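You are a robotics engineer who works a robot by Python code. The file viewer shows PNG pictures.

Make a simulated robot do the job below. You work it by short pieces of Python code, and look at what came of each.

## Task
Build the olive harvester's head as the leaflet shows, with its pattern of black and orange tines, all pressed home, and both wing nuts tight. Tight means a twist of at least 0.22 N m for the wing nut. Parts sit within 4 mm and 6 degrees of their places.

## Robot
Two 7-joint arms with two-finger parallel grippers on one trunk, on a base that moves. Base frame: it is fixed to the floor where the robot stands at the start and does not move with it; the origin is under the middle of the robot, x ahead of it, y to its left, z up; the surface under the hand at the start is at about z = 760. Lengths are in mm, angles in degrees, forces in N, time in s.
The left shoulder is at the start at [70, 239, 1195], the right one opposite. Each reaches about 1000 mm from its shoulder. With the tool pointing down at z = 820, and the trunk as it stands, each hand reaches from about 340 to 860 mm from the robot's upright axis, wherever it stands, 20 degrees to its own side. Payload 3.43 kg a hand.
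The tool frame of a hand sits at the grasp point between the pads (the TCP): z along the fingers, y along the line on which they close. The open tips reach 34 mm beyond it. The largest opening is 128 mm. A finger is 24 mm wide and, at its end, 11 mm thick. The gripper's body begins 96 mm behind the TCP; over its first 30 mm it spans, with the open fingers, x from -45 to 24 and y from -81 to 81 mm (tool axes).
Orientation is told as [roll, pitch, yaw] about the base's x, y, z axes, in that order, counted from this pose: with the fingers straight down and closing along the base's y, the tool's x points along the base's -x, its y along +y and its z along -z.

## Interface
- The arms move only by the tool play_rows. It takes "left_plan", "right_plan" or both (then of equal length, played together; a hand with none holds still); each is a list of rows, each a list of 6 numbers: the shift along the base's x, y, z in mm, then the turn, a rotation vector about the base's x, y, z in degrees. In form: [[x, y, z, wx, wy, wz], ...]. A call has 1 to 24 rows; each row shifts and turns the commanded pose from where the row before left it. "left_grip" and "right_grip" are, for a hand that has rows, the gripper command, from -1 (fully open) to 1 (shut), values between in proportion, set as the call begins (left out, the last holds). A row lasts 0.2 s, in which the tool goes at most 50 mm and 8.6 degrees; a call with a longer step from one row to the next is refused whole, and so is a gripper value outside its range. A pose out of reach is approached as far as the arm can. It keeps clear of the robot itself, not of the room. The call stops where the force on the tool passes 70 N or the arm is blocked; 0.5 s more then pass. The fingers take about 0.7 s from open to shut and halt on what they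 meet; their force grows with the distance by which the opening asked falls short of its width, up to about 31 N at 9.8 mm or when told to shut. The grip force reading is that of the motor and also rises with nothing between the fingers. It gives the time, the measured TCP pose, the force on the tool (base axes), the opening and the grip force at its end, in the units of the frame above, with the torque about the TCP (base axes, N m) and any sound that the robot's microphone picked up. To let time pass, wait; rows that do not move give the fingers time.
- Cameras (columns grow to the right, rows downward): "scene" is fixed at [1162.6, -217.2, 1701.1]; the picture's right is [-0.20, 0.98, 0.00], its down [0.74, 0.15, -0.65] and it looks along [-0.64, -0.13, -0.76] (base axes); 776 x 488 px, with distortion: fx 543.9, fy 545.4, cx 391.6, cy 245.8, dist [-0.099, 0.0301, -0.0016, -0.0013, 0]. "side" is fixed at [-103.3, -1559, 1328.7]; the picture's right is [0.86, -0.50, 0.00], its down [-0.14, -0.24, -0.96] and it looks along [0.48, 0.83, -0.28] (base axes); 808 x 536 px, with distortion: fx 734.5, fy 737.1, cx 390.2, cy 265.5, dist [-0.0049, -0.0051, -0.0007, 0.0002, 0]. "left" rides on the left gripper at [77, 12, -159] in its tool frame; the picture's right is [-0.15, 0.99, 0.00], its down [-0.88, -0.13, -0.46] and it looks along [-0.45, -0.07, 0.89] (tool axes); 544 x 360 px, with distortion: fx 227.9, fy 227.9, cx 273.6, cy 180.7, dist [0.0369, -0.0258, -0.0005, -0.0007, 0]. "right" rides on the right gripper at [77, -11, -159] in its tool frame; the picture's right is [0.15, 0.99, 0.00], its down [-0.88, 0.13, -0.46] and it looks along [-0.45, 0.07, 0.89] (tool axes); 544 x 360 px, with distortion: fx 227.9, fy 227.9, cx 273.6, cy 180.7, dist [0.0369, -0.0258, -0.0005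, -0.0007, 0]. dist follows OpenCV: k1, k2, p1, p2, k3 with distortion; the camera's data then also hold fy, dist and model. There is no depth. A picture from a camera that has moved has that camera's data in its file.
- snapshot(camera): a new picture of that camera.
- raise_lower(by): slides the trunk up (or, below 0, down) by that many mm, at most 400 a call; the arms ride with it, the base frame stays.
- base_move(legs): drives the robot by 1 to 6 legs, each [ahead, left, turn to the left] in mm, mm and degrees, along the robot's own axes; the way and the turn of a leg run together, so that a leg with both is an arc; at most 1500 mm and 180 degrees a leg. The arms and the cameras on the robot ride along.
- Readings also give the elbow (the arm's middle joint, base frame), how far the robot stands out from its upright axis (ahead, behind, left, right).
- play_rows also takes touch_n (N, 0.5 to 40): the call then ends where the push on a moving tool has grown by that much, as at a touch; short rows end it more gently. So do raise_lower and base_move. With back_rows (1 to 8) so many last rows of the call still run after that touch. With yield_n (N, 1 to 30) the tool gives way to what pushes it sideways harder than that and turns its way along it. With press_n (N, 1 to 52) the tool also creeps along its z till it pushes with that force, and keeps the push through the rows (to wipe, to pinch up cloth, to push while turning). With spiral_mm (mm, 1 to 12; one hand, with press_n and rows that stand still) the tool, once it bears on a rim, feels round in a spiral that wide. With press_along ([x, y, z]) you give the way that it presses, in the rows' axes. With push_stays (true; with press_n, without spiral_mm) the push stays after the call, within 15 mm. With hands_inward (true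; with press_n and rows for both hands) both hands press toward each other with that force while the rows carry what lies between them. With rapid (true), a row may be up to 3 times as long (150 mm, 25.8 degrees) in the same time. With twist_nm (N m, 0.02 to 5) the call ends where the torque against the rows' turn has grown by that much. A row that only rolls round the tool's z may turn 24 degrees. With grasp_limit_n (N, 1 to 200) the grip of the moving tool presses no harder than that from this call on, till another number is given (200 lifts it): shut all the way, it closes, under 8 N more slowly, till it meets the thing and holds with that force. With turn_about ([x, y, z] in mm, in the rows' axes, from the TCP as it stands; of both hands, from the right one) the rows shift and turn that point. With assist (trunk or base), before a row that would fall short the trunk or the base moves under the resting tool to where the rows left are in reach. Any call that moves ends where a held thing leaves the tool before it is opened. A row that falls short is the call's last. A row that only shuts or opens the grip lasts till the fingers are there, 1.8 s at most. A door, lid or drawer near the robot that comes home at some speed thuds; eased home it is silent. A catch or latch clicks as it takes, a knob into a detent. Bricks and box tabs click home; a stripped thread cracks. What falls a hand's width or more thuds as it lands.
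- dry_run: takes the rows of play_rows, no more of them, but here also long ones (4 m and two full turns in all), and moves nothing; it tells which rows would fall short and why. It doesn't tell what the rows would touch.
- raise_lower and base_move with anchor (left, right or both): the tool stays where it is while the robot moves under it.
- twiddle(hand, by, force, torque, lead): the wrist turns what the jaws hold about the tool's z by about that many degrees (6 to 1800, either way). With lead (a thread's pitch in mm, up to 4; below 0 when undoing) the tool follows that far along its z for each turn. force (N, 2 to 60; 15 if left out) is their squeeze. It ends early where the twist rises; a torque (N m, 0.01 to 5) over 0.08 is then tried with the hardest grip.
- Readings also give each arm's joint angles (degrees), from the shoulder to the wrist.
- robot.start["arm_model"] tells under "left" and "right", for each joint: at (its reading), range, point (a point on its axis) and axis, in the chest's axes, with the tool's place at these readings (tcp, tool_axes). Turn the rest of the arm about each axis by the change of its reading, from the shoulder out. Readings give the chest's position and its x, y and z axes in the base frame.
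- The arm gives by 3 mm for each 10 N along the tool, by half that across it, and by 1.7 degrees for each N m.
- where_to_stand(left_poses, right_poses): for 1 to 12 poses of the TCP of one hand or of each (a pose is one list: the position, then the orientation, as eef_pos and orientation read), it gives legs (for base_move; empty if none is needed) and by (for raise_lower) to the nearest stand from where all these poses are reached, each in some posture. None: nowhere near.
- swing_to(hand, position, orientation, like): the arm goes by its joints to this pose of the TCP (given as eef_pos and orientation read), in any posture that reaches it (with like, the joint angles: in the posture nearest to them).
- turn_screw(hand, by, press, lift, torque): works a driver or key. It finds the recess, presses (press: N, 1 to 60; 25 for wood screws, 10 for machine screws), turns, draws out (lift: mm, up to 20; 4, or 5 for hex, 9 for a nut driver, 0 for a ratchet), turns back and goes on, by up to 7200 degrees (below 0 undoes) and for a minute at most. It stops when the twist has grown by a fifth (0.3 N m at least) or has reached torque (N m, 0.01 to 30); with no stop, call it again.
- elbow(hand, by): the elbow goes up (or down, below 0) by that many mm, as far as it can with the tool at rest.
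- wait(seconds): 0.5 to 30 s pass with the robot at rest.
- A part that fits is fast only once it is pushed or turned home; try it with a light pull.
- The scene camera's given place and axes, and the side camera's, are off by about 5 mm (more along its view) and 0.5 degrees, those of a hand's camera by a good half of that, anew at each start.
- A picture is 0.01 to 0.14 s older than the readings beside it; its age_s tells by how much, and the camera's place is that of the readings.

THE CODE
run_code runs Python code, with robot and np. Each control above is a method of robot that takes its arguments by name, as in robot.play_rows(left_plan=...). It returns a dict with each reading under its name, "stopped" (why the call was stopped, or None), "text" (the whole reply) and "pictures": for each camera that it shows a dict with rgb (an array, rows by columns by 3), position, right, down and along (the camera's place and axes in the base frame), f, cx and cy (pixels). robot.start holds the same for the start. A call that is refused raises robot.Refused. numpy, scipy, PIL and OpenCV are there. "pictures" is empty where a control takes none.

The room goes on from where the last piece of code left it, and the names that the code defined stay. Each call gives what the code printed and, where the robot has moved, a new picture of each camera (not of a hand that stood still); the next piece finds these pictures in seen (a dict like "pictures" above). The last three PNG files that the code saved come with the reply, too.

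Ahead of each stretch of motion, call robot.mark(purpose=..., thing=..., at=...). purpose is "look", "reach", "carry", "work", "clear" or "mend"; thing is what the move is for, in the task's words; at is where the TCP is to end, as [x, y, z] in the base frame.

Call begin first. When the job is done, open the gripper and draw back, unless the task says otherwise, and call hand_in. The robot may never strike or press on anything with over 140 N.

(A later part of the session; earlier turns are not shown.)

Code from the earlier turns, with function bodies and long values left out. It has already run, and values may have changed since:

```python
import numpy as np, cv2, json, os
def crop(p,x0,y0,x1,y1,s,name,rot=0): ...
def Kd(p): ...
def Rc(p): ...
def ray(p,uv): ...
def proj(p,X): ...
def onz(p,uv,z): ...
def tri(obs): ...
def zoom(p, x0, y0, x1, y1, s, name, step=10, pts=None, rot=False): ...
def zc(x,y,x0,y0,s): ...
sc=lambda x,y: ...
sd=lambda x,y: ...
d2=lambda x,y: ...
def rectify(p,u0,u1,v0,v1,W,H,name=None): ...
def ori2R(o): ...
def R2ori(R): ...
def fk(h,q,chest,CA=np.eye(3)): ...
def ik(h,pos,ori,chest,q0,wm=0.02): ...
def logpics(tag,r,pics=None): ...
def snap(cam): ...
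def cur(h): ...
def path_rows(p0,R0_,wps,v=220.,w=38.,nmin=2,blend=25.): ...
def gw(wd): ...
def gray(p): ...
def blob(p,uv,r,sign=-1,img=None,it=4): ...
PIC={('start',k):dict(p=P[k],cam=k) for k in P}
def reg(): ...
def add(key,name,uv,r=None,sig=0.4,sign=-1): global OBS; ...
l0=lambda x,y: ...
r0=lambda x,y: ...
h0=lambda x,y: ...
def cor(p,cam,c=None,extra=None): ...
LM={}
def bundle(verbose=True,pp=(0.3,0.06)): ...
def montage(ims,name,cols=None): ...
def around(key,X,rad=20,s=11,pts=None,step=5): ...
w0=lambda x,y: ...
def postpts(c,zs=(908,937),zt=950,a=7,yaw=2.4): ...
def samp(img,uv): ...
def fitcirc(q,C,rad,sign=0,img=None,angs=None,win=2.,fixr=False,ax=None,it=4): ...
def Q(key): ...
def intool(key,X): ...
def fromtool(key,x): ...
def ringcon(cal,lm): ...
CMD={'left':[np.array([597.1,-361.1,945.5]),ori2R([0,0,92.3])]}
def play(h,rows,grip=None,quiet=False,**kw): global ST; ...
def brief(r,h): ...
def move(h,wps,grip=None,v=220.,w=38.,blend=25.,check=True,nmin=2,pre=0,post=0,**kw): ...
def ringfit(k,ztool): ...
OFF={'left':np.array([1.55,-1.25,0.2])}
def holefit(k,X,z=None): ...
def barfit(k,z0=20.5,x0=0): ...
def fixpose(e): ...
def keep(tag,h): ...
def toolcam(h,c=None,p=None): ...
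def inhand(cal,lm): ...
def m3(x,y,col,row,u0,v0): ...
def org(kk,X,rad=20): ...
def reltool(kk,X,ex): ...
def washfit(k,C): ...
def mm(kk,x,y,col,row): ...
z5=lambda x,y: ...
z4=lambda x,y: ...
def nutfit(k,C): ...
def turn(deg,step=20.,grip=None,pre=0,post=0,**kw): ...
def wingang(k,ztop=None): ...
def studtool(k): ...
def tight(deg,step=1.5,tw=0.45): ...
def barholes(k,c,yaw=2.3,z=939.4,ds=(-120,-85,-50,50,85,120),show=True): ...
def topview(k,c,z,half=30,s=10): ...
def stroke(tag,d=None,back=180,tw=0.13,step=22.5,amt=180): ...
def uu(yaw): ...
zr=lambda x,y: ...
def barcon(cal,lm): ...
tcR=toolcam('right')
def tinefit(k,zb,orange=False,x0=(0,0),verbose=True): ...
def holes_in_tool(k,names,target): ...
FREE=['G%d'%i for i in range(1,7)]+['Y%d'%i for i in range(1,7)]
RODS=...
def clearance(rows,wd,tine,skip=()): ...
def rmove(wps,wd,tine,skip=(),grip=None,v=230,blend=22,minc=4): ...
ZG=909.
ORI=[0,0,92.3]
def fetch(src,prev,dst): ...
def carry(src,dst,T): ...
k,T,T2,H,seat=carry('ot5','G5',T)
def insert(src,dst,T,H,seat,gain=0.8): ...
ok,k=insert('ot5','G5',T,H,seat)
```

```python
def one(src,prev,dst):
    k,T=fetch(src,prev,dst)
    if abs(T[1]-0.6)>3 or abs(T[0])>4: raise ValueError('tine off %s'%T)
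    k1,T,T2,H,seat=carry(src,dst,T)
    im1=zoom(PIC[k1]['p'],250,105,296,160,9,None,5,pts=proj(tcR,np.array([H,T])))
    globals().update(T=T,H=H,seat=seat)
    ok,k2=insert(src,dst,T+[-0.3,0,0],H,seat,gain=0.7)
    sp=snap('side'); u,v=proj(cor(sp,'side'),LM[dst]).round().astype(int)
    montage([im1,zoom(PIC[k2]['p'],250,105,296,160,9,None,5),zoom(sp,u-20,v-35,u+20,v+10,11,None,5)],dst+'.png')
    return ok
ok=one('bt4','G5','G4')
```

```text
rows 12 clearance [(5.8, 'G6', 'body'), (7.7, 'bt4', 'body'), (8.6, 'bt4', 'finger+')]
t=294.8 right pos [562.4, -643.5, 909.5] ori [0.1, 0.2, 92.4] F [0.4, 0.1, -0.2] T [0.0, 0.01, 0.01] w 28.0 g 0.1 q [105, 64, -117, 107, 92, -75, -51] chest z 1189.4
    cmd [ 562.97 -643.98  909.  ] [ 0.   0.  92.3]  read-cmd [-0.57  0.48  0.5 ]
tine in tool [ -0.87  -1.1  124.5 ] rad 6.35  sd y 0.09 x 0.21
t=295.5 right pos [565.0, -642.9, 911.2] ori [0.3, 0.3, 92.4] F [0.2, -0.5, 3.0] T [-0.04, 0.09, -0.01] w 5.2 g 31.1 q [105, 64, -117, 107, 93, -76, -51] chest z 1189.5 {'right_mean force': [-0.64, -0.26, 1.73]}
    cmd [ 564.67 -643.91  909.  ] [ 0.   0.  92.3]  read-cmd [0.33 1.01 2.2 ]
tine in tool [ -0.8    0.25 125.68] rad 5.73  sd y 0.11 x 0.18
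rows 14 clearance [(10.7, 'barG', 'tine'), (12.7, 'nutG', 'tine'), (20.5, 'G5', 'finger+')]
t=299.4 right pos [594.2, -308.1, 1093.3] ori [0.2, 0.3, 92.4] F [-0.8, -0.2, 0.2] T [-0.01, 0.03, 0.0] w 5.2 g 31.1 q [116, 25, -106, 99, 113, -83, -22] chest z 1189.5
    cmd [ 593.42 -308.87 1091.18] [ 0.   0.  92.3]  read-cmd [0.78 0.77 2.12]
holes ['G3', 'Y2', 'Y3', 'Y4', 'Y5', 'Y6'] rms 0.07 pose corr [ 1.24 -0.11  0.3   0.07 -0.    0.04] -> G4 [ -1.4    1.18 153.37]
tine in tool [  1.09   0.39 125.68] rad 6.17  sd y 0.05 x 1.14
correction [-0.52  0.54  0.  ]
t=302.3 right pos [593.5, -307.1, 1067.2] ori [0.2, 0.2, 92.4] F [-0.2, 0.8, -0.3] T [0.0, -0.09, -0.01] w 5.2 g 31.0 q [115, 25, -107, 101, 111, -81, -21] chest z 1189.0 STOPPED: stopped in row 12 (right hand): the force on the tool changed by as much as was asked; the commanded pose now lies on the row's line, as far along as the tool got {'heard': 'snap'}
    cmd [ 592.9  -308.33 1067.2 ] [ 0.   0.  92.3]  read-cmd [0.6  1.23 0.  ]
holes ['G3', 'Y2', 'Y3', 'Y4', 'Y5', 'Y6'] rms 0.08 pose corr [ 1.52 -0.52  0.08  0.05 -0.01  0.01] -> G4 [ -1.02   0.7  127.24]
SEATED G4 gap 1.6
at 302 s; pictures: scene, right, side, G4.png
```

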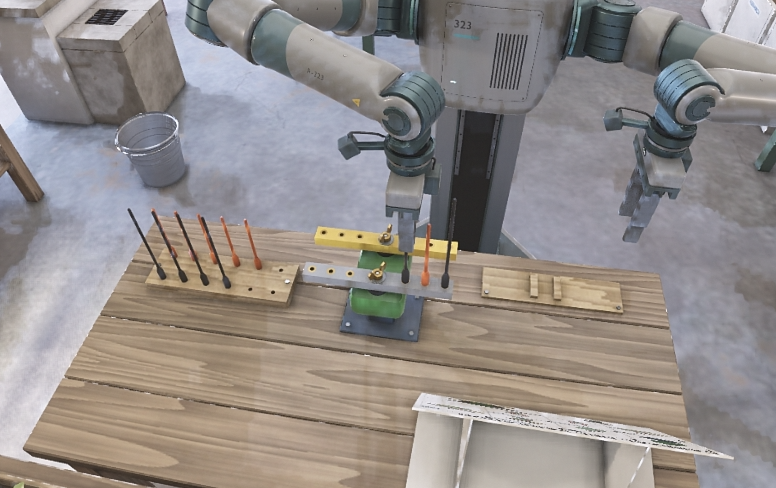

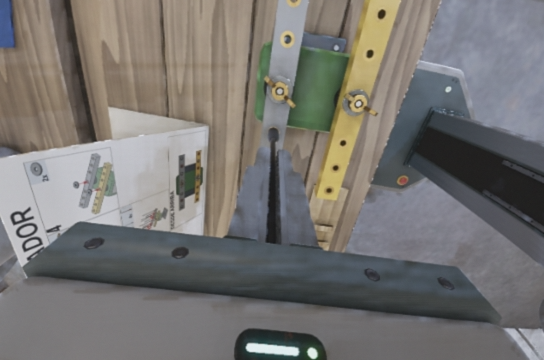

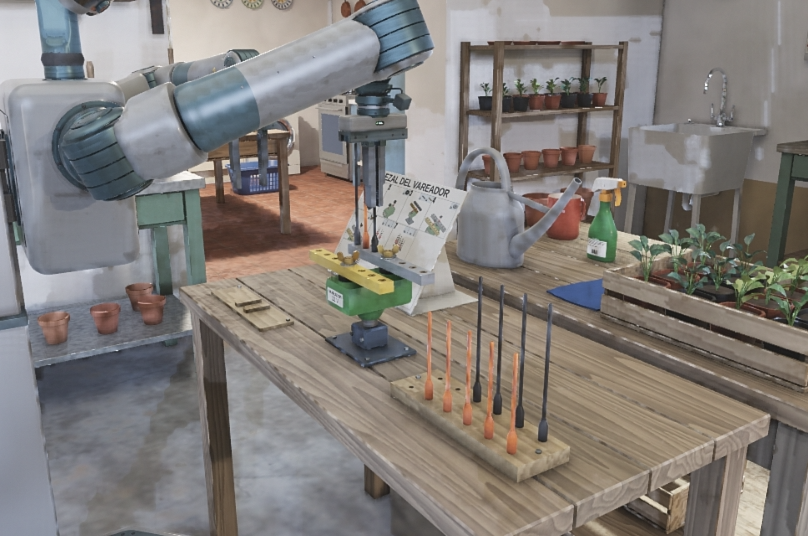

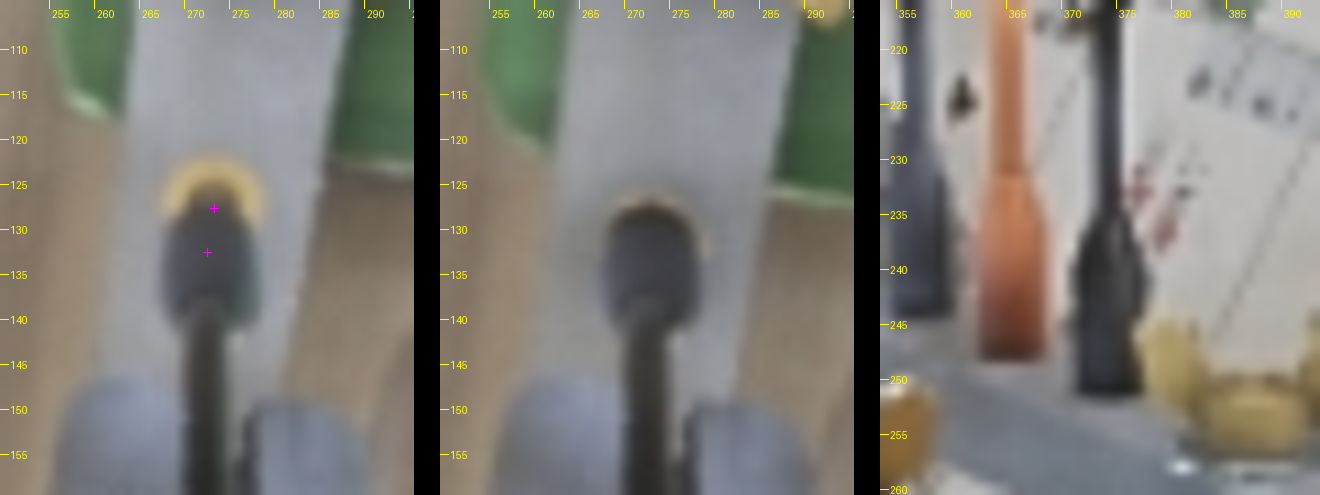

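```python
def fetch(src,prev,dst):
    col='orange' if src[0]=='o' else 'black'; bar='grey' if dst[0]=='G' else 'yellow'
    c=CMD['right'][0].copy(); t=LM[src[:2]+'p'+src[2]]+OFF['right']
    robot.mark(purpose='clear',thing='seated tine',at=[c[0]+2,c[1]-60,1078])
    play('right',[[0]*6],grip=gw(28),quiet=True)
    robot.mark(purpose='reach',thing=col+' tine for the '+bar+' bar',at=[t[0],t[1],ZG])
    first=np.r_[c[:2],1078]-65*uu(2.3)
    wps=[(first,None)]
    if prev[0]=='Y' and first[1]>-505: wps+=[([LM['Y1'][0]+2,-540,1076],None)]
    wps+=[([t[0],t[1],1000 if src[0]=='o' else 1010],None),([t[0],t[1],ZG],ORI)]
    rmove(wps,28,False)
    k=keep(src+'_open','right'); T=tinefit(k,ZG-784.5,src[0]=='o',x0=(0,0))
    return k,T
ok=one('bt3','G4','G3')
if ok: ok=one('ot4','G3','G2')
```

```text
rows 12 clearance [(7.7, 'bt3', 'body'), (8.6, 'bt3', 'finger+'), (10.0, 'G4', 'finger-')]
t=306.5 right pos [564.6, -692.6, 907.7] ori [0.2, 0.1, 92.4] F [-0.1, -0.8, -0.5] T [0.01, 0.0, -0.02] w 27.8 g 0.1 q [107, 67, -119, 103, 93, -76, -59] chest z 1186.2
    cmd [ 565.06 -693.93  909.  ] [ 0.   0.  92.3]  read-cmd [-0.46  1.33 -1.3 ]
tine in tool [ -1.42  -0.87 124.5 ] rad 6.29  sd y 0.11 x 0.18
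t=307.2 right pos [566.1, -693.3, 907.8] ori [0.3, 0.1, 92.4] F [0.7, 0.4, 1.0] T [0.04, 0.04, -0.01] w 5.1 g 30.8 q [107, 67, -119, 102, 94, -76, -59] chest z 1186.2 {'right_mean force': [-0.35, 0.17, -0.32]}
    cmd [ 566.52 -693.87  909.  ] [ 0.   0.  92.3]  read-cmd [-0.42  0.57 -1.2 ]
tine in tool [  0.06  -0.16 123.5 ] rad 5.88  sd y 0.06 x 0.37
rows 12 clearance [(8.5, 'barG', 'tine'), (20.9, 'nutG', 'tine'), (25.1, 'bt2', 'body')]
t=310.9 right pos [598.8, -408.1, 1090.9] ori [0.0, 0.0, 92.3] F [0.5, -0.2, -0.1] T [-0.01, 0.02, 0.01] w 5.1 g 31.3 q [117, 37, -108, 103, 111, -84, -30] chest z 1194.7
    cmd [ 597.38 -407.94 1089.  ] [ 0.   0.  92.3]  read-cmd [ 1.42 -0.16  1.9 ]
holes ['G1', 'G2', 'Y1', 'Y2', 'Y3', 'Y4'] rms 0.06 pose corr [ 1.2  -0.25  0.4   0.04 -0.    0.04] -> G3 [ -0.72   1.48 151.01]
tine in tool [  1.95   0.53 123.5 ] rad 6.45  sd y 0.06 x 1.02
correction [-0.87  0.65  0.  ]
t=313.7 right pos [598.1, -406.9, 1063.2] ori [0.0, 0.0, 92.3] F [0.5, 1.2, 2.3] T [0.03, 0.04, 0.02] w 5.1 g 31.0 q [115, 37, -109, 104, 108, -82, -29] chest z 1194.6 STOPPED: stopped in row 11 (right hand): the force on the tool changed by as much as was asked; the commanded pose now lies on the row's line, as far along as the tool got {'heard': 'snap'}
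    cmd [ 596.51 -407.29 1063.2 ] [ 0.   0.  92.3]  read-cmd [1.59 0.39 0.  ]
holes ['G1', 'G2', 'Y1', 'Y2', 'Y3', 'Y4'] rms 0.10 pose corr [ 0.94 -0.83  0.92  0.03  0.03  0.06] -> G3 [ -0.22   0.67 124.81]
SEATED G3 gap 1.3
rows 10 clearance [(6.2, 'G3', 'body'), (9.4, 'ot4', 'finger+'), (9.6, 'G3', 'finger-')]
t=317.7 right pos [503.9, -645.4, 910.2] ori [0.1, 0.0, 92.3] F [0.3, 0.2, 0.4] T [-0.02, 0.0, -0.03] w 27.9 g 0.1 q [108, 70, -120, 118, 89, -76, -46] chest z 1193.9
    cmd [ 503.26 -646.78  909.  ] [ 0.   0.  92.3]  read-cmd [0.64 1.38 1.2 ]
tine in tool [  0.34   1.5  124.5 ] rad 6.51  sd y 0.32 x 0.36
t=318.3 right pos [504.4, -646.9, 910.6] ori [0.3, 0.0, 92.4] F [-1.4, 0.5, -0.7] T [0.06, 0.14, -0.02] w 4.7 g 31.0 q [108, 70, -120, 117, 90, -76, -47] chest z 1193.9 {'right_mean force': [-0.09, 0.07, 0.06]}
    cmd [ 503.26 -646.78  909.  ] [ 0.   0.  92.3]  read-cmd [ 1.14 -0.12  1.6 ]
tine in tool [  0.55   1.82 125.62] rad 7.96  sd y 0.05 x 0.23
rows 11 clearance [(10.6, 'barG', 'tine'), (19.2, 'G3', 'finger+'), (19.2, 'G3', 'finger-')]
t=321.5 right pos [598.3, -440.2, 1091.6] ori [0.1, 0.0, 92.4] F [-0.2, 0.7, -0.3] T [0.0, -0.02, 0.02] w 4.7 g 31.1 q [117, 40, -108, 103, 110, -85, -33] chest z 1194.6
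    cmd [ 598.76 -442.42 1091.12] [ 0.   0.  92.3]  read-cmd [-0.46  2.22  0.48]
holes ['G1', 'Y1', 'Y2', 'Y3'] rms 0.04 pose corr [ 0.59 -0.76  0.13 -0.01 -0.    0.1 ] -> G2 [  0.68   0.11 151.87]
tine in tool [  1.11   0.81 125.62] rad 7.12  sd y 0.06 x 0.80
correction [0.81 0.08 0.  ]
t=324.4 right pos [599.7, -441.5, 1066.2] ori [0.1, 0.0, 92.4] F [-0.1, -0.4, 1.7] T [-0.03, 0.01, 0.0] w 4.7 g 31.1 q [115, 41, -109, 104, 108, -84, -32] chest z 1194.5 STOPPED: stopped in row 11 (right hand): the force on the tool changed by as much as was asked; the commanded pose now lies on the row's line, as far along as the tool got {'heard': 'snap'}
    cmd [ 599.56 -442.34 1066.2 ] [ 0.   0.  92.3]  read-cmd [0.14 0.84 0.  ]
holes ['G1', 'Y1', 'Y2', 'Y3'] rms 0.07 pose corr [ 0.05 -0.48 -0.81  0.02 -0.03 -0.  ] -> G2 [  0.13   0.66 126.18]
SEATED G2 gap 0.6
at 324 s; pictures: scene, right, side, G3.png, G2.png
```

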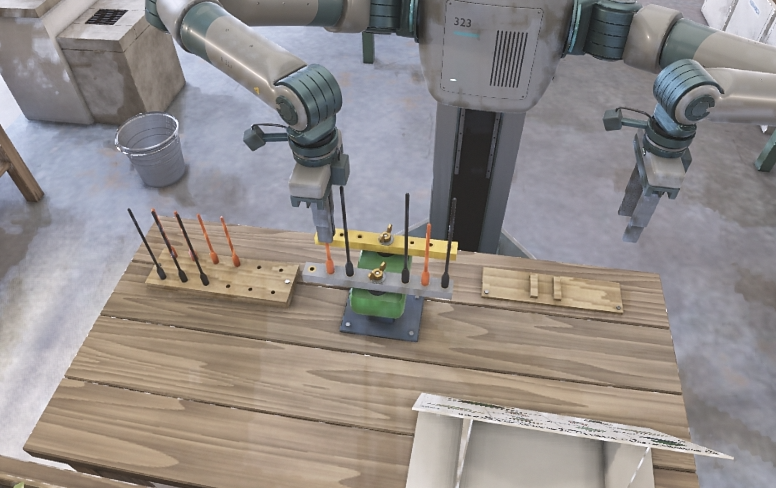

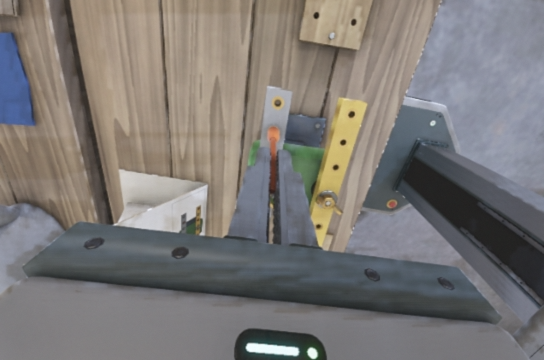

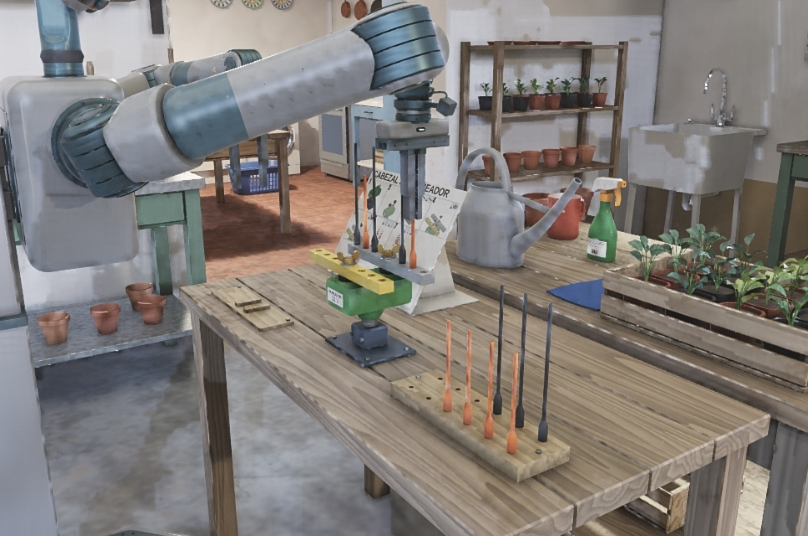

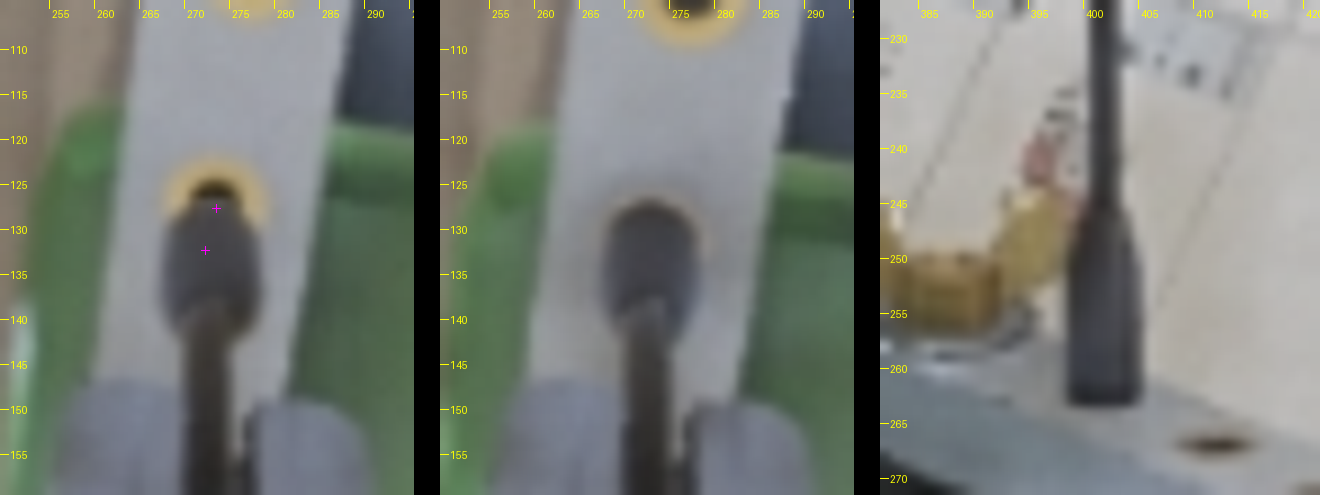

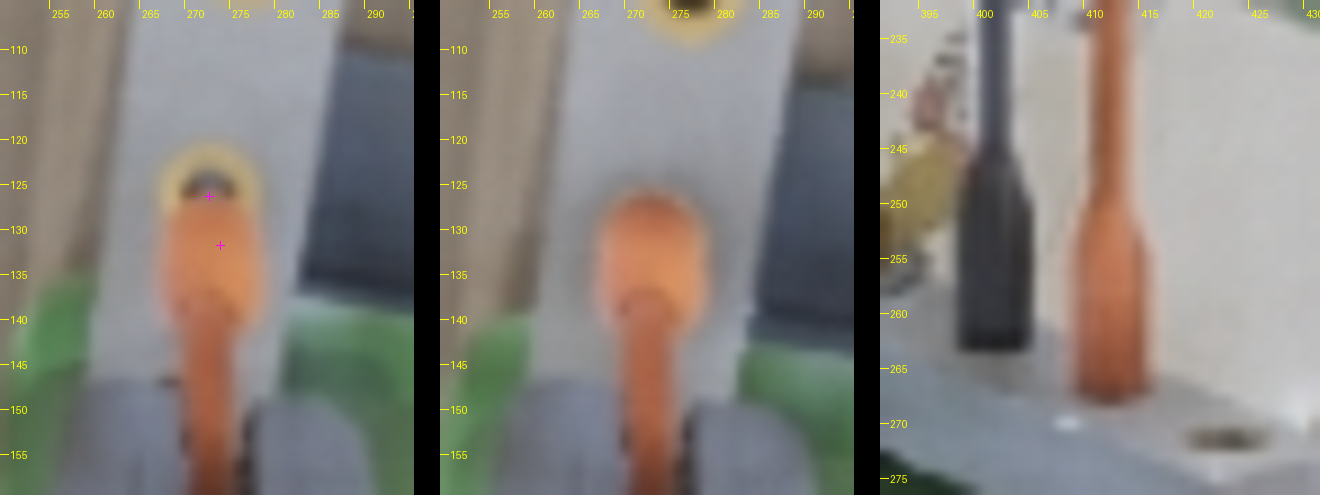

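```python
for i in range(3):
    LM['btp%d'%i]=LM['btp%d'%i]+[1.2,0.4,0]
def fetch(src,prev,dst):
    col='orange' if src[0]=='o' else 'black'; bar='grey' if dst[0]=='G' else 'yellow'
    c=CMD['right'][0].copy(); t=LM[src[:2]+'p'+src[2]]+OFF['right']
    robot.mark(purpose='clear',thing='seated tine',at=[c[0]+2,c[1]-60,1084])
    play('right',[[0]*6],grip=gw(28),quiet=True)
    robot.mark(purpose='reach',thing=col+' tine for the '+bar+' bar',at=[t[0],t[1],ZG])
    first=np.r_[c[:2],1084]-65*uu(2.3)
    wps=[(first,None)]
    if prev[0]=='Y' and first[1]>-505: wps+=[([LM['Y1'][0]+2,-545,1082],None)]
    wps+=[([t[0],t[1],1000 if src[0]=='o' else 1010],None),([t[0],t[1],ZG],ORI)]
    rmove(wps,28,False)
    k=keep(src+'_open','right'); T=tinefit(k,ZG-784.5,src[0]=='o',x0=(0,0))
    return k,T
def one(src,prev,dst):
    k,T=fetch(src,prev,dst)
    if abs(T[1]-0.6)>3 or abs(T[0])>4: raise ValueError('tine off %s'%T)
    k1,T,T2,H,seat=carry(src,dst,T); T[1]=0.66
    im1=zoom(PIC[k1]['p'],250,105,296,160,9,None,5,pts=proj(tcR,np.array([H,T])))
    globals().update(T=T,H=H,seat=seat)
    ok,k2=insert(src,dst,T+[-0.6,0,0],H,seat,gain=0.75)
    sp=snap('side'); u,v=proj(cor(sp,'side'),LM[dst]).round().astype(int)
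    montage([im1,zoom(PIC[k2]['p'],250,105,296,160,9,None,5),zoom(sp,u-20,v-35,u+20,v+10,11,None,5)],dst+'.png')
    return ok
ok=one('bt2','G2','G1')
if ok: ok=one('ot3','G1','Y6')
```

```text
rows 11 clearance [(6.7, 'bt2', 'finger+'), (7.7, 'bt2', 'body'), (9.2, 'G3', 'body')]
t=328.6 right pos [569.4, -742.4, 907.3] ori [0.2, 0.0, 92.4] F [-0.2, -1.0, -0.8] T [0.0, 0.01, 0.0] w 27.8 g 0.0 q [104, 70, -117, 97, 93, -76, -67] chest z 1198.3
    cmd [ 568.35 -743.49  909.  ] [ 0.   0.  92.3]  read-cmd [ 1.05  1.09 -1.7 ]
tine in tool [ -0.2    2.06 124.5 ] rad 6.69  sd y 0.02 x 0.23
t=329.4 right pos [567.7, -743.6, 907.3] ori [0.2, 0.0, 92.4] F [0.7, -0.7, 0.1] T [-0.04, -0.02, 0.01] w 5.1 g 30.3 q [104, 70, -117, 97, 93, -76, -67] chest z 1198.3 {'right_mean force': [-0.18, -0.21, 0.21]}
    cmd [ 566.89 -743.55  909.  ] [ 0.   0.  92.3]  read-cmd [ 0.81 -0.05 -1.7 ]
tine in tool [ -0.38   0.28 123.77] rad 6.00  sd y 0.10 x 0.14
rows 11 clearance [(8.8, 'barG', 'tine'), (20.1, 'G2', 'finger+'), (20.1, 'G2', 'finger-')]
t=332.8 right pos [600.3, -478.0, 1089.0] ori [0.2, 0.0, 92.4] F [-0.2, 0.0, -0.2] T [-0.03, -0.01, -0.01] w 5.1 g 31.4 q [117, 44, -108, 103, 109, -87, -37] chest z 1195.0
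    cmd [ 600.19 -478.33 1089.27] [ 0.   0.  92.3]  read-cmd [ 0.11  0.33 -0.27]
holes ['Y1', 'Y2', 'Y3'] rms 0.03 pose corr [ 0.41 -0.23  0.11  0.01  0.    0.02] -> G1 [ -0.59  -0.46 149.95]
tine in tool [ -0.44   0.7  123.77] rad 6.55  sd y 0.06 x 1.10
correction [0.85 0.12 0.  ]
t=335.7 right pos [600.3, -476.4, 1063.5] ori [0.1, -0.2, 92.4] F [-1.8, 2.3, 3.6] T [0.1, -0.05, -0.03] w 5.1 g 31.2 q [115, 45, -109, 104, 107, -84, -36] chest z 1195.1 STOPPED: stopped in row 11 (right hand): the force on the tool changed by as much as was asked; the commanded pose now lies on the row's line, as far along as the tool got {'heard': 'snap'}
    cmd [ 601.04 -478.21 1063.5 ] [ 0.   0.  92.3]  read-cmd [-0.74  1.81  0.  ]
holes ['Y1', 'Y2', 'Y3'] rms 0.05 pose corr [ 0.83 -0.78  0.21  0.01  0.    0.01] -> G1 [ -0.25   1.17 123.97]
SEATED G1 gap 0.2
rows 10 clearance [(6.5, 'G1', 'body'), (9.4, 'ot3', 'finger+'), (9.7, 'G1', 'finger+')]
t=339.7 right pos [504.7, -696.3, 907.3] ori [0.1, -0.1, 92.4] F [1.1, 0.5, 0.7] T [-0.03, -0.05, 0.0] w 27.9 g 0.1 q [104, 75, -116, 113, 88, -77, -55] chest z 1201.8
    cmd [ 505.36 -696.74  909.  ] [ 0.   0.  92.3]  read-cmd [-0.66  0.44 -1.7 ]
tine in tool [ -0.01   0.69 124.5 ] rad 7.59  sd y 0.17 x 0.20
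t=340.3 right pos [504.6, -695.9, 907.3] ori [0.1, -0.1, 92.4] F [0.5, 0.0, -0.3] T [0.0, -0.01, -0.04] w 4.8 g 31.3 q [104, 75, -116, 113, 88, -77, -55] chest z 1201.8 {'right_mean force': [-0.28, -0.02, 0.41]}
    cmd [ 505.36 -696.74  909.  ] [ 0.   0.  92.3]  read-cmd [-0.76  0.84 -1.7 ]
tine in tool [  0.72   1.78 123.76] rad 7.78  sd y 0.05 x 0.48
rows 16 clearance [(8.8, 'barY', 'tine'), (18.0, 'nutY', 'tine'), (33.5, 'G6', 'body')]
t=345.1 right pos [501.4, -241.1, 1088.2] ori [0.1, -0.1, 92.4] F [0.7, -0.4, 0.0] T [0.0, 0.04, 0.0] w 4.8 g 31.4 q [117, 20, -101, 112, 113, -79, -4] chest z 1195.2
    cmd [ 500.29 -241.29 1089.26] [ 0.   0.  92.3]  read-cmd [ 1.11  0.19 -1.06]
holes ['Y4', 'Y5'] rms 0.03 pose corr [ 1.45 -0.23  0.12 -0.   -0.01  0.01] -> Y6 [  0.29   1.74 149.55]
tine in tool [  2.31   0.34 123.76] rad 6.32  sd y 0.04 x 0.91
correction [-0.8   0.21  0.  ]
t=347.8 right pos [500.3, -240.8, 1063.4] ori [0.1, -0.1, 92.4] F [-0.8, 0.3, 1.5] T [0.01, -0.07, -0.01] w 4.8 g 30.9 q [115, 20, -102, 113, 110, -78, -3] chest z 1195.0 STOPPED: stopped in row 11 (right hand): the force on the tool changed by as much as was asked; the commanded pose now lies on the row's line, as far along as the tool got {'heard': 'snap'}
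    cmd [ 499.49 -241.08 1063.4 ] [ 0.   0.  92.3]  read-cmd [0.81 0.28 0.  ]
holes ['Y4', 'Y5'] rms 0.09 pose corr [ 1.07 -0.32  0.21 -0.01 -0.01 -0.1 ] -> Y6 [  0.3    0.56 124.61]
SEATED Y6 gap 0.8
at 348 s; pictures: scene, right, side, G1.png, Y6.png
```

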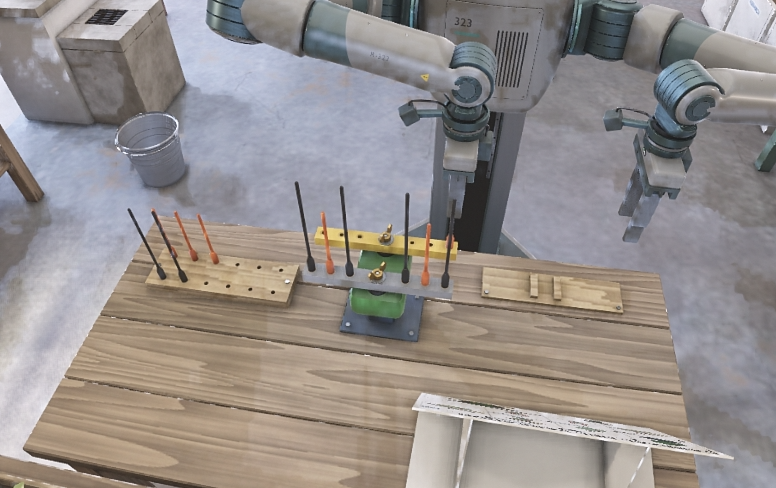

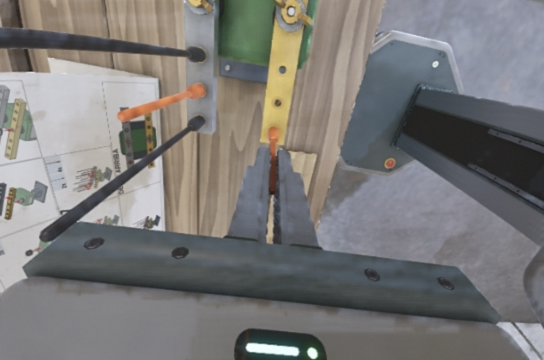

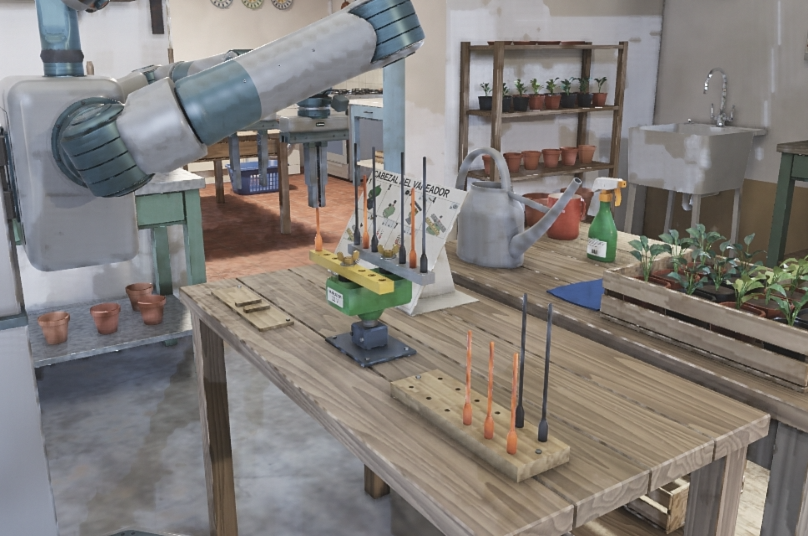

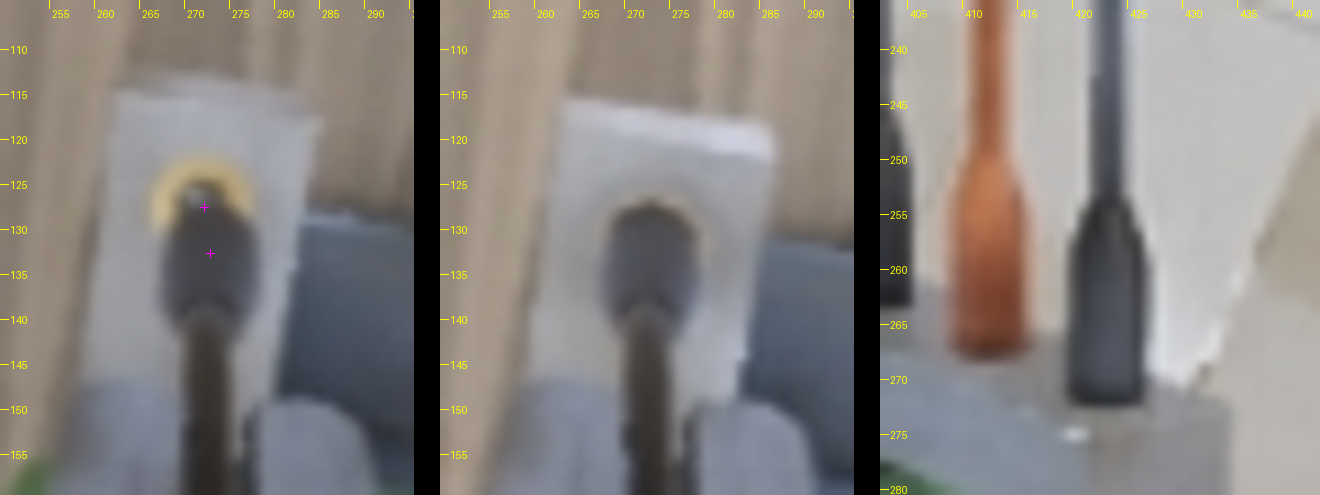

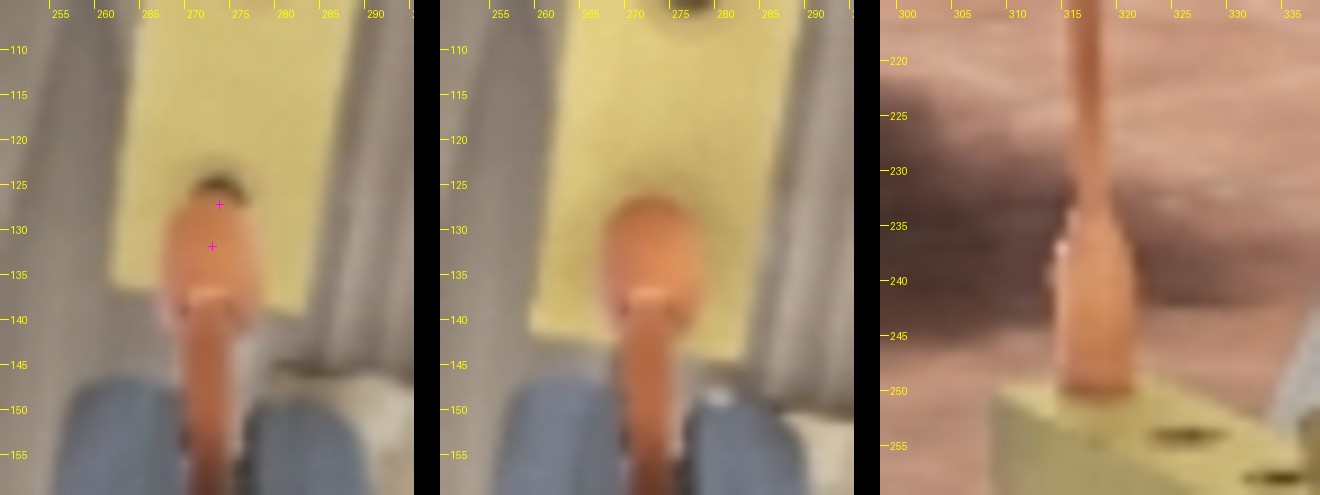

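```python
for i in range(2): LM['btp%d'%i]=LM['btp%d'%i]-[0.7,0,0]
ok=one('bt1','Y6','Y5')
if ok: ok=one('ot2','Y5','Y4')
```

```text
rows 16 clearance [(7.7, 'bt1', 'body'), (9.0, 'bt1', 'finger-'), (9.7, 'Y6', 'finger-')]
t=352.9 right pos [570.2, -792.1, 909.4] ori [0.1, -0.1, 92.4] F [0.0, -0.6, 0.4] T [0.01, 0.0, -0.01] w 27.9 g 0.0 q [102, 72, -114, 91, 94, -78, -75] chest z 1197.1
    cmd [ 569.75 -793.44  909.  ] [ 0.   0.  92.3]  read-cmd [0.45 1.34 0.4 ]
tine in tool [  1.37   0.7  124.5 ] rad 6.48  sd y 0.10 x 0.13
t=353.5 right pos [570.4, -791.6, 909.5] ori [0.2, -0.1, 92.4] F [-0.2, -0.3, -0.2] T [-0.02, 0.01, 0.01] w 5.2 g 31.7 q [102, 72, -113, 90, 94, -78, -75] chest z 1197.2 {'right_mean force': [-0.43, 0.04, 0.44]}
    cmd [ 569.75 -793.44  909.  ] [ 0.   0.  92.3]  read-cmd [0.65 1.84 0.5 ]
tine in tool [  2.2    0.47 125.07] rad 6.63  sd y 0.04 x 0.20
rows 17 clearance [(10.1, 'barY', 'tine'), (17.5, 'Y6', 'finger+'), (17.6, 'Y6', 'finger-')]
t=358.5 right pos [499.9, -275.4, 1091.6] ori [0.2, 0.0, 92.4] F [0.9, 0.1, 0.0] T [-0.02, 0.02, 0.01] w 5.2 g 30.9 q [118, 24, -102, 115, 113, -80, -6] chest z 1194.3
    cmd [ 501.78 -274.77 1090.57] [ 0.   0.  92.3]  read-cmd [-1.88 -0.63  1.03]
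holes ['Y4'] rms 0.00 pose corr [ 0.54  0.06 -0.    0.   -0.01  0.  ] -> Y5 [  1.77  -0.94 151.43]
tine in tool [  2.59   0.6  125.07] rad 6.68  sd y 0.05 x 1.39
correction [1.2  0.29 0.  ]
t=361.3 right pos [503.1, -274.5, 1066.7] ori [0.2, -0.1, 92.3] F [-1.7, 0.0, 2.9] T [0.01, 0.02, -0.01] w 5.2 g 30.7 q [115, 24, -103, 115, 110, -78, -5] chest z 1194.2 STOPPED: stopped in row 11 (right hand): the force on the tool changed by as much as was asked; the commanded pose now lies on the row's line, as far along as the tool got {'heard': 'snap'}
    cmd [ 502.98 -274.48 1066.7 ] [ 0.   0.  92.3]  read-cmd [ 0.12 -0.02  0.  ]
holes ['Y4'] rms 0.00 pose corr [ 0.19 -0.39 -0.01 -0.   -0.    0.  ] -> Y5 [  1.76   0.94 127.01]
SEATED Y5 gap 1.9
rows 14 clearance [(9.3, 'Y5', 'finger+'), (9.7, 'Y5', 'body'), (10.1, 'ot2', 'finger+')]
t=366.4 right pos [508.8, -746.3, 906.8] ori [0.2, -0.1, 92.3] F [0.4, 0.4, -0.3] T [-0.03, -0.01, 0.0] w 28.1 g 0.0 q [106, 78, -117, 107, 90, -78, -64] chest z 1194.6
    cmd [ 507.45 -746.69  909.  ] [ 0.   0.  92.3]  read-cmd [ 1.35  0.39 -2.2 ]
tine in tool [ -0.71   1.13 124.5 ] rad 6.99  sd y 0.27 x 0.19
t=366.9 right pos [508.9, -748.3, 906.7] ori [0.3, -0.1, 92.3] F [0.9, -0.3, 0.6] T [-0.02, 0.02, 0.03] w 5.0 g 30.9 q [106, 78, -117, 107, 90, -78, -64] chest z 1194.7 {'right_mean force': [0.24, -0.06, -0.1]}
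    cmd [ 507.45 -746.69  909.  ] [ 0.   0.  92.3]  read-cmd [ 1.45 -1.61 -2.3 ]
tine in tool [ -0.98   0.43 123.08] rad 7.14  sd y 0.26 x 0.28
rows 16 clearance [(8.1, 'barY', 'tine'), (12.4, 'nutY', 'tine'), (20.7, 'Y5', 'finger+')]
t=371.6 right pos [505.3, -310.6, 1087.0] ori [0.3, -0.1, 92.3] F [-1.2, 0.5, 0.5] T [0.01, 0.0, 0.0] w 5.0 g 31.3 q [118, 29, -104, 116, 112, -80, -9] chest z 1195.3
    cmd [ 503.44 -312.92 1088.58] [ 0.   0.  92.3]  read-cmd [ 1.86  2.32 -1.58]
holes ['Y3'] rms 0.01 pose corr [ 1.84 -0.11 -0.01 -0.   -0.02  0.03] -> Y4 [ -0.16   2.06 148.18]
tine in tool [  0.22   0.56 123.08] rad 6.52  sd y 0.07 x 1.01
correction [-1.01 -0.73  0.  ]
t=374.4 right pos [504.0, -311.4, 1062.8] ori [-0.1, -0.1, 92.4] F [2.2, 1.3, 0.7] T [0.05, -0.06, 0.01] w 5.0 g 31.2 q [116, 29, -104, 118, 109, -78, -8] chest z 1195.1 STOPPED: stopped in row 11 (right hand): the force on the tool changed by as much as was asked; the commanded pose now lies on the row's line, as far along as the tool got {'heard': 'snap'}
    cmd [ 502.43 -313.65 1062.8 ] [ 0.   0.  92.3]  read-cmd [1.57 2.25 0.  ]
holes ['Y3'] rms 0.01 pose corr [ 1.28 -0.37 -0.   -0.   -0.01  0.02] -> Y4 [ -0.97   1.03 123.35]
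SEATED Y4 gap 0.3
at 374 s; pictures: scene, right, side, Y5.png, Y4.png
```

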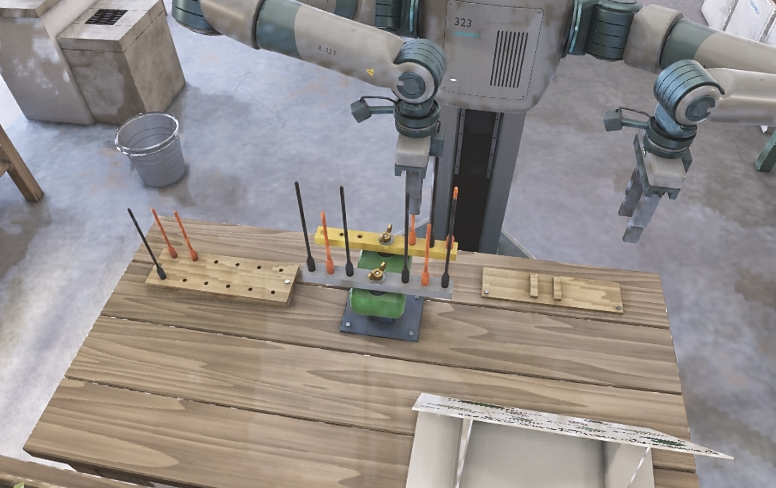

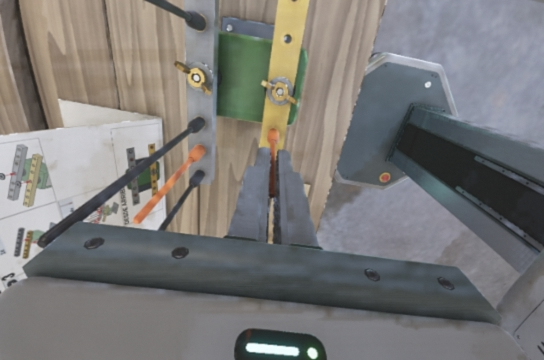

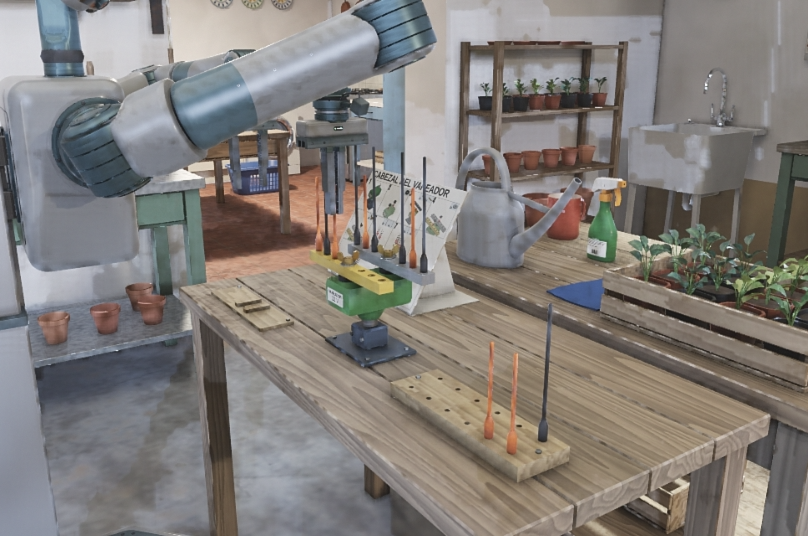

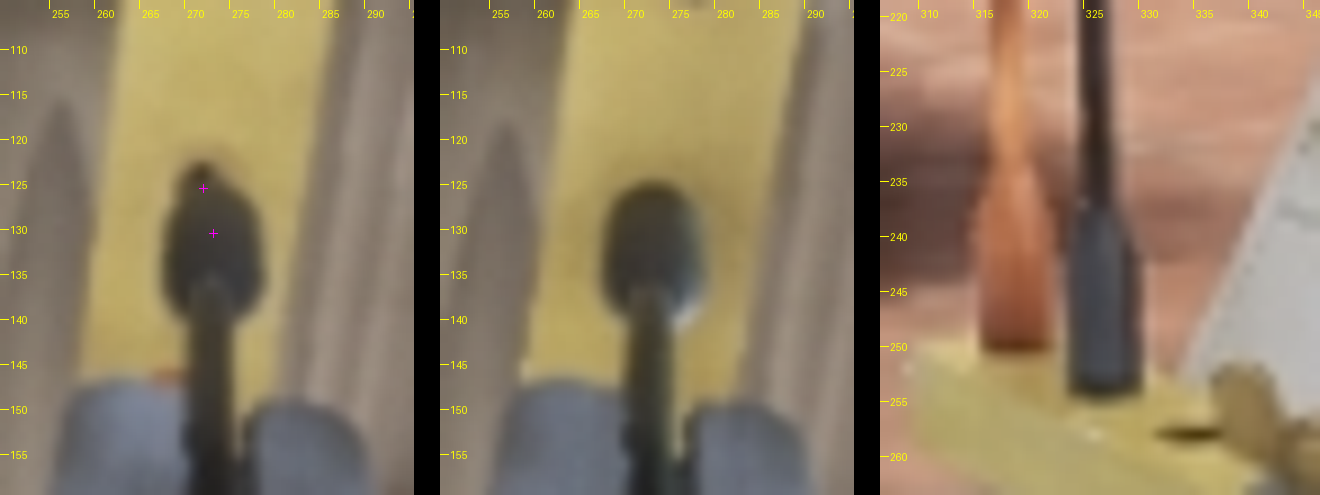

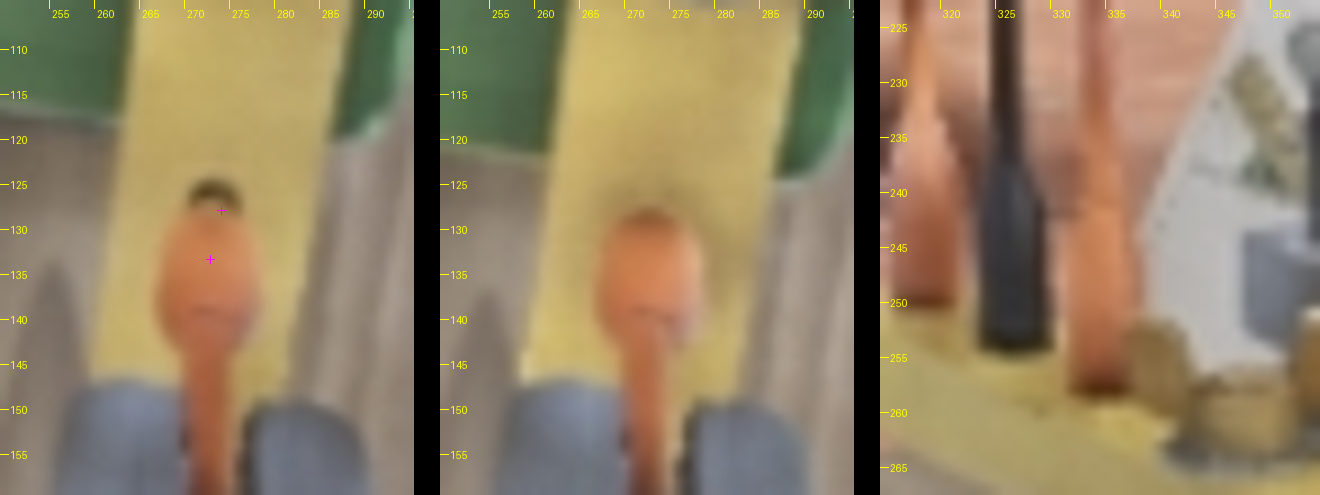

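```python
import inspect
_hit=holes_in_tool
def holes_in_tool(k,names,target):
    try:
        return _hit(k,names,target)
    except Exception as ex:
        h=intool(k,LM[target]); print('no ref holes, by pose only',h,type(ex).__name__); return h
ok=one('ot1','Y4','Y3')
```

```text
rows 15 clearance [(5.8, 'Y5', 'body'), (9.4, 'Y4', 'finger-'), (10.1, 'ot1', 'finger+')]
t=379.9 right pos [509.5, -793.7, 908.0] ori [0.0, -0.2, 92.4] F [-0.2, 0.2, 0.2] T [0.0, 0.01, -0.01] w 28.2 g 0.0 q [105, 80, -115, 101, 90, -79, -72] chest z 1197.5
    cmd [ 509.55 -796.65  909.  ] [ 0.   0.  92.3]  read-cmd [-0.05  2.95 -1.  ]
tine in tool [  0.98   1.22 124.5 ] rad 7.75  sd y 0.26 x 0.64
t=380.4 right pos [509.5, -793.5, 907.9] ori [0.0, -0.2, 92.4] F [-0.8, -1.1, 0.2] T [-0.01, -0.02, 0.02] w 5.0 g 30.9 q [105, 80, -115, 101, 90, -79, -72] chest z 1197.5 {'right_mean force': [0.11, -0.02, 0.39]}
    cmd [ 509.55 -796.65  909.  ] [ 0.   0.  92.3]  read-cmd [-0.05  3.15 -1.1 ]
tine in tool [  1.78   1.34 123.56] rad 7.89  sd y 0.15 x 0.40
rows 14 clearance [(8.6, 'barY', 'tine'), (19.3, 'nutY', 'tine'), (24.7, 'bt0', 'body')]
t=384.6 right pos [510.9, -407.5, 1091.7] ori [0.0, -0.2, 92.4] F [0.2, -1.1, -0.4] T [-0.02, 0.01, 0.0] w 5.0 g 30.9 q [119, 42, -105, 120, 111, -84, -18] chest z 1195.2
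    cmd [ 507.76 -410.06 1089.06] [ 0.   0.  92.3]  read-cmd [3.14 2.56 2.64]
holes ['Y1', 'Y2'] rms 0.04 pose corr [ 2.48  0.33  0.09  0.   -0.02  0.06] -> Y3 [  3.31   4.54 151.05]
tine in tool [  1.2    0.43 123.56] rad 6.45  sd y 0.05 x 0.50
correction [-2.85 -1.34  0.  ]
t=387.3 right pos [505.3, -410.0, 1064.1] ori [-0.1, -0.3, 92.3] F [2.9, 2.9, 1.6] T [0.06, -0.01, -0.03] w 5.0 g 30.4 q [116, 43, -106, 122, 107, -82, -16] chest z 1195.0 STOPPED: stopped in row 11 (right hand): the force on the tool changed by as much as was asked; the commanded pose now lies on the row's line, as far along as the tool got {'heard': 'snap'}
    cmd [ 504.91 -411.4  1064.1 ] [ 0.   0.  92.3]  read-cmd [0.39 1.4  0.  ]
holes ['Y1', 'Y2'] rms 0.14 pose corr [ 2.97 -0.1   0.01  0.   -0.02  0.22] -> Y3 [  1.18   0.98 124.78]
SEATED Y3 gap 1.2
at 387 s; pictures: scene, right, side, Y3.png
```

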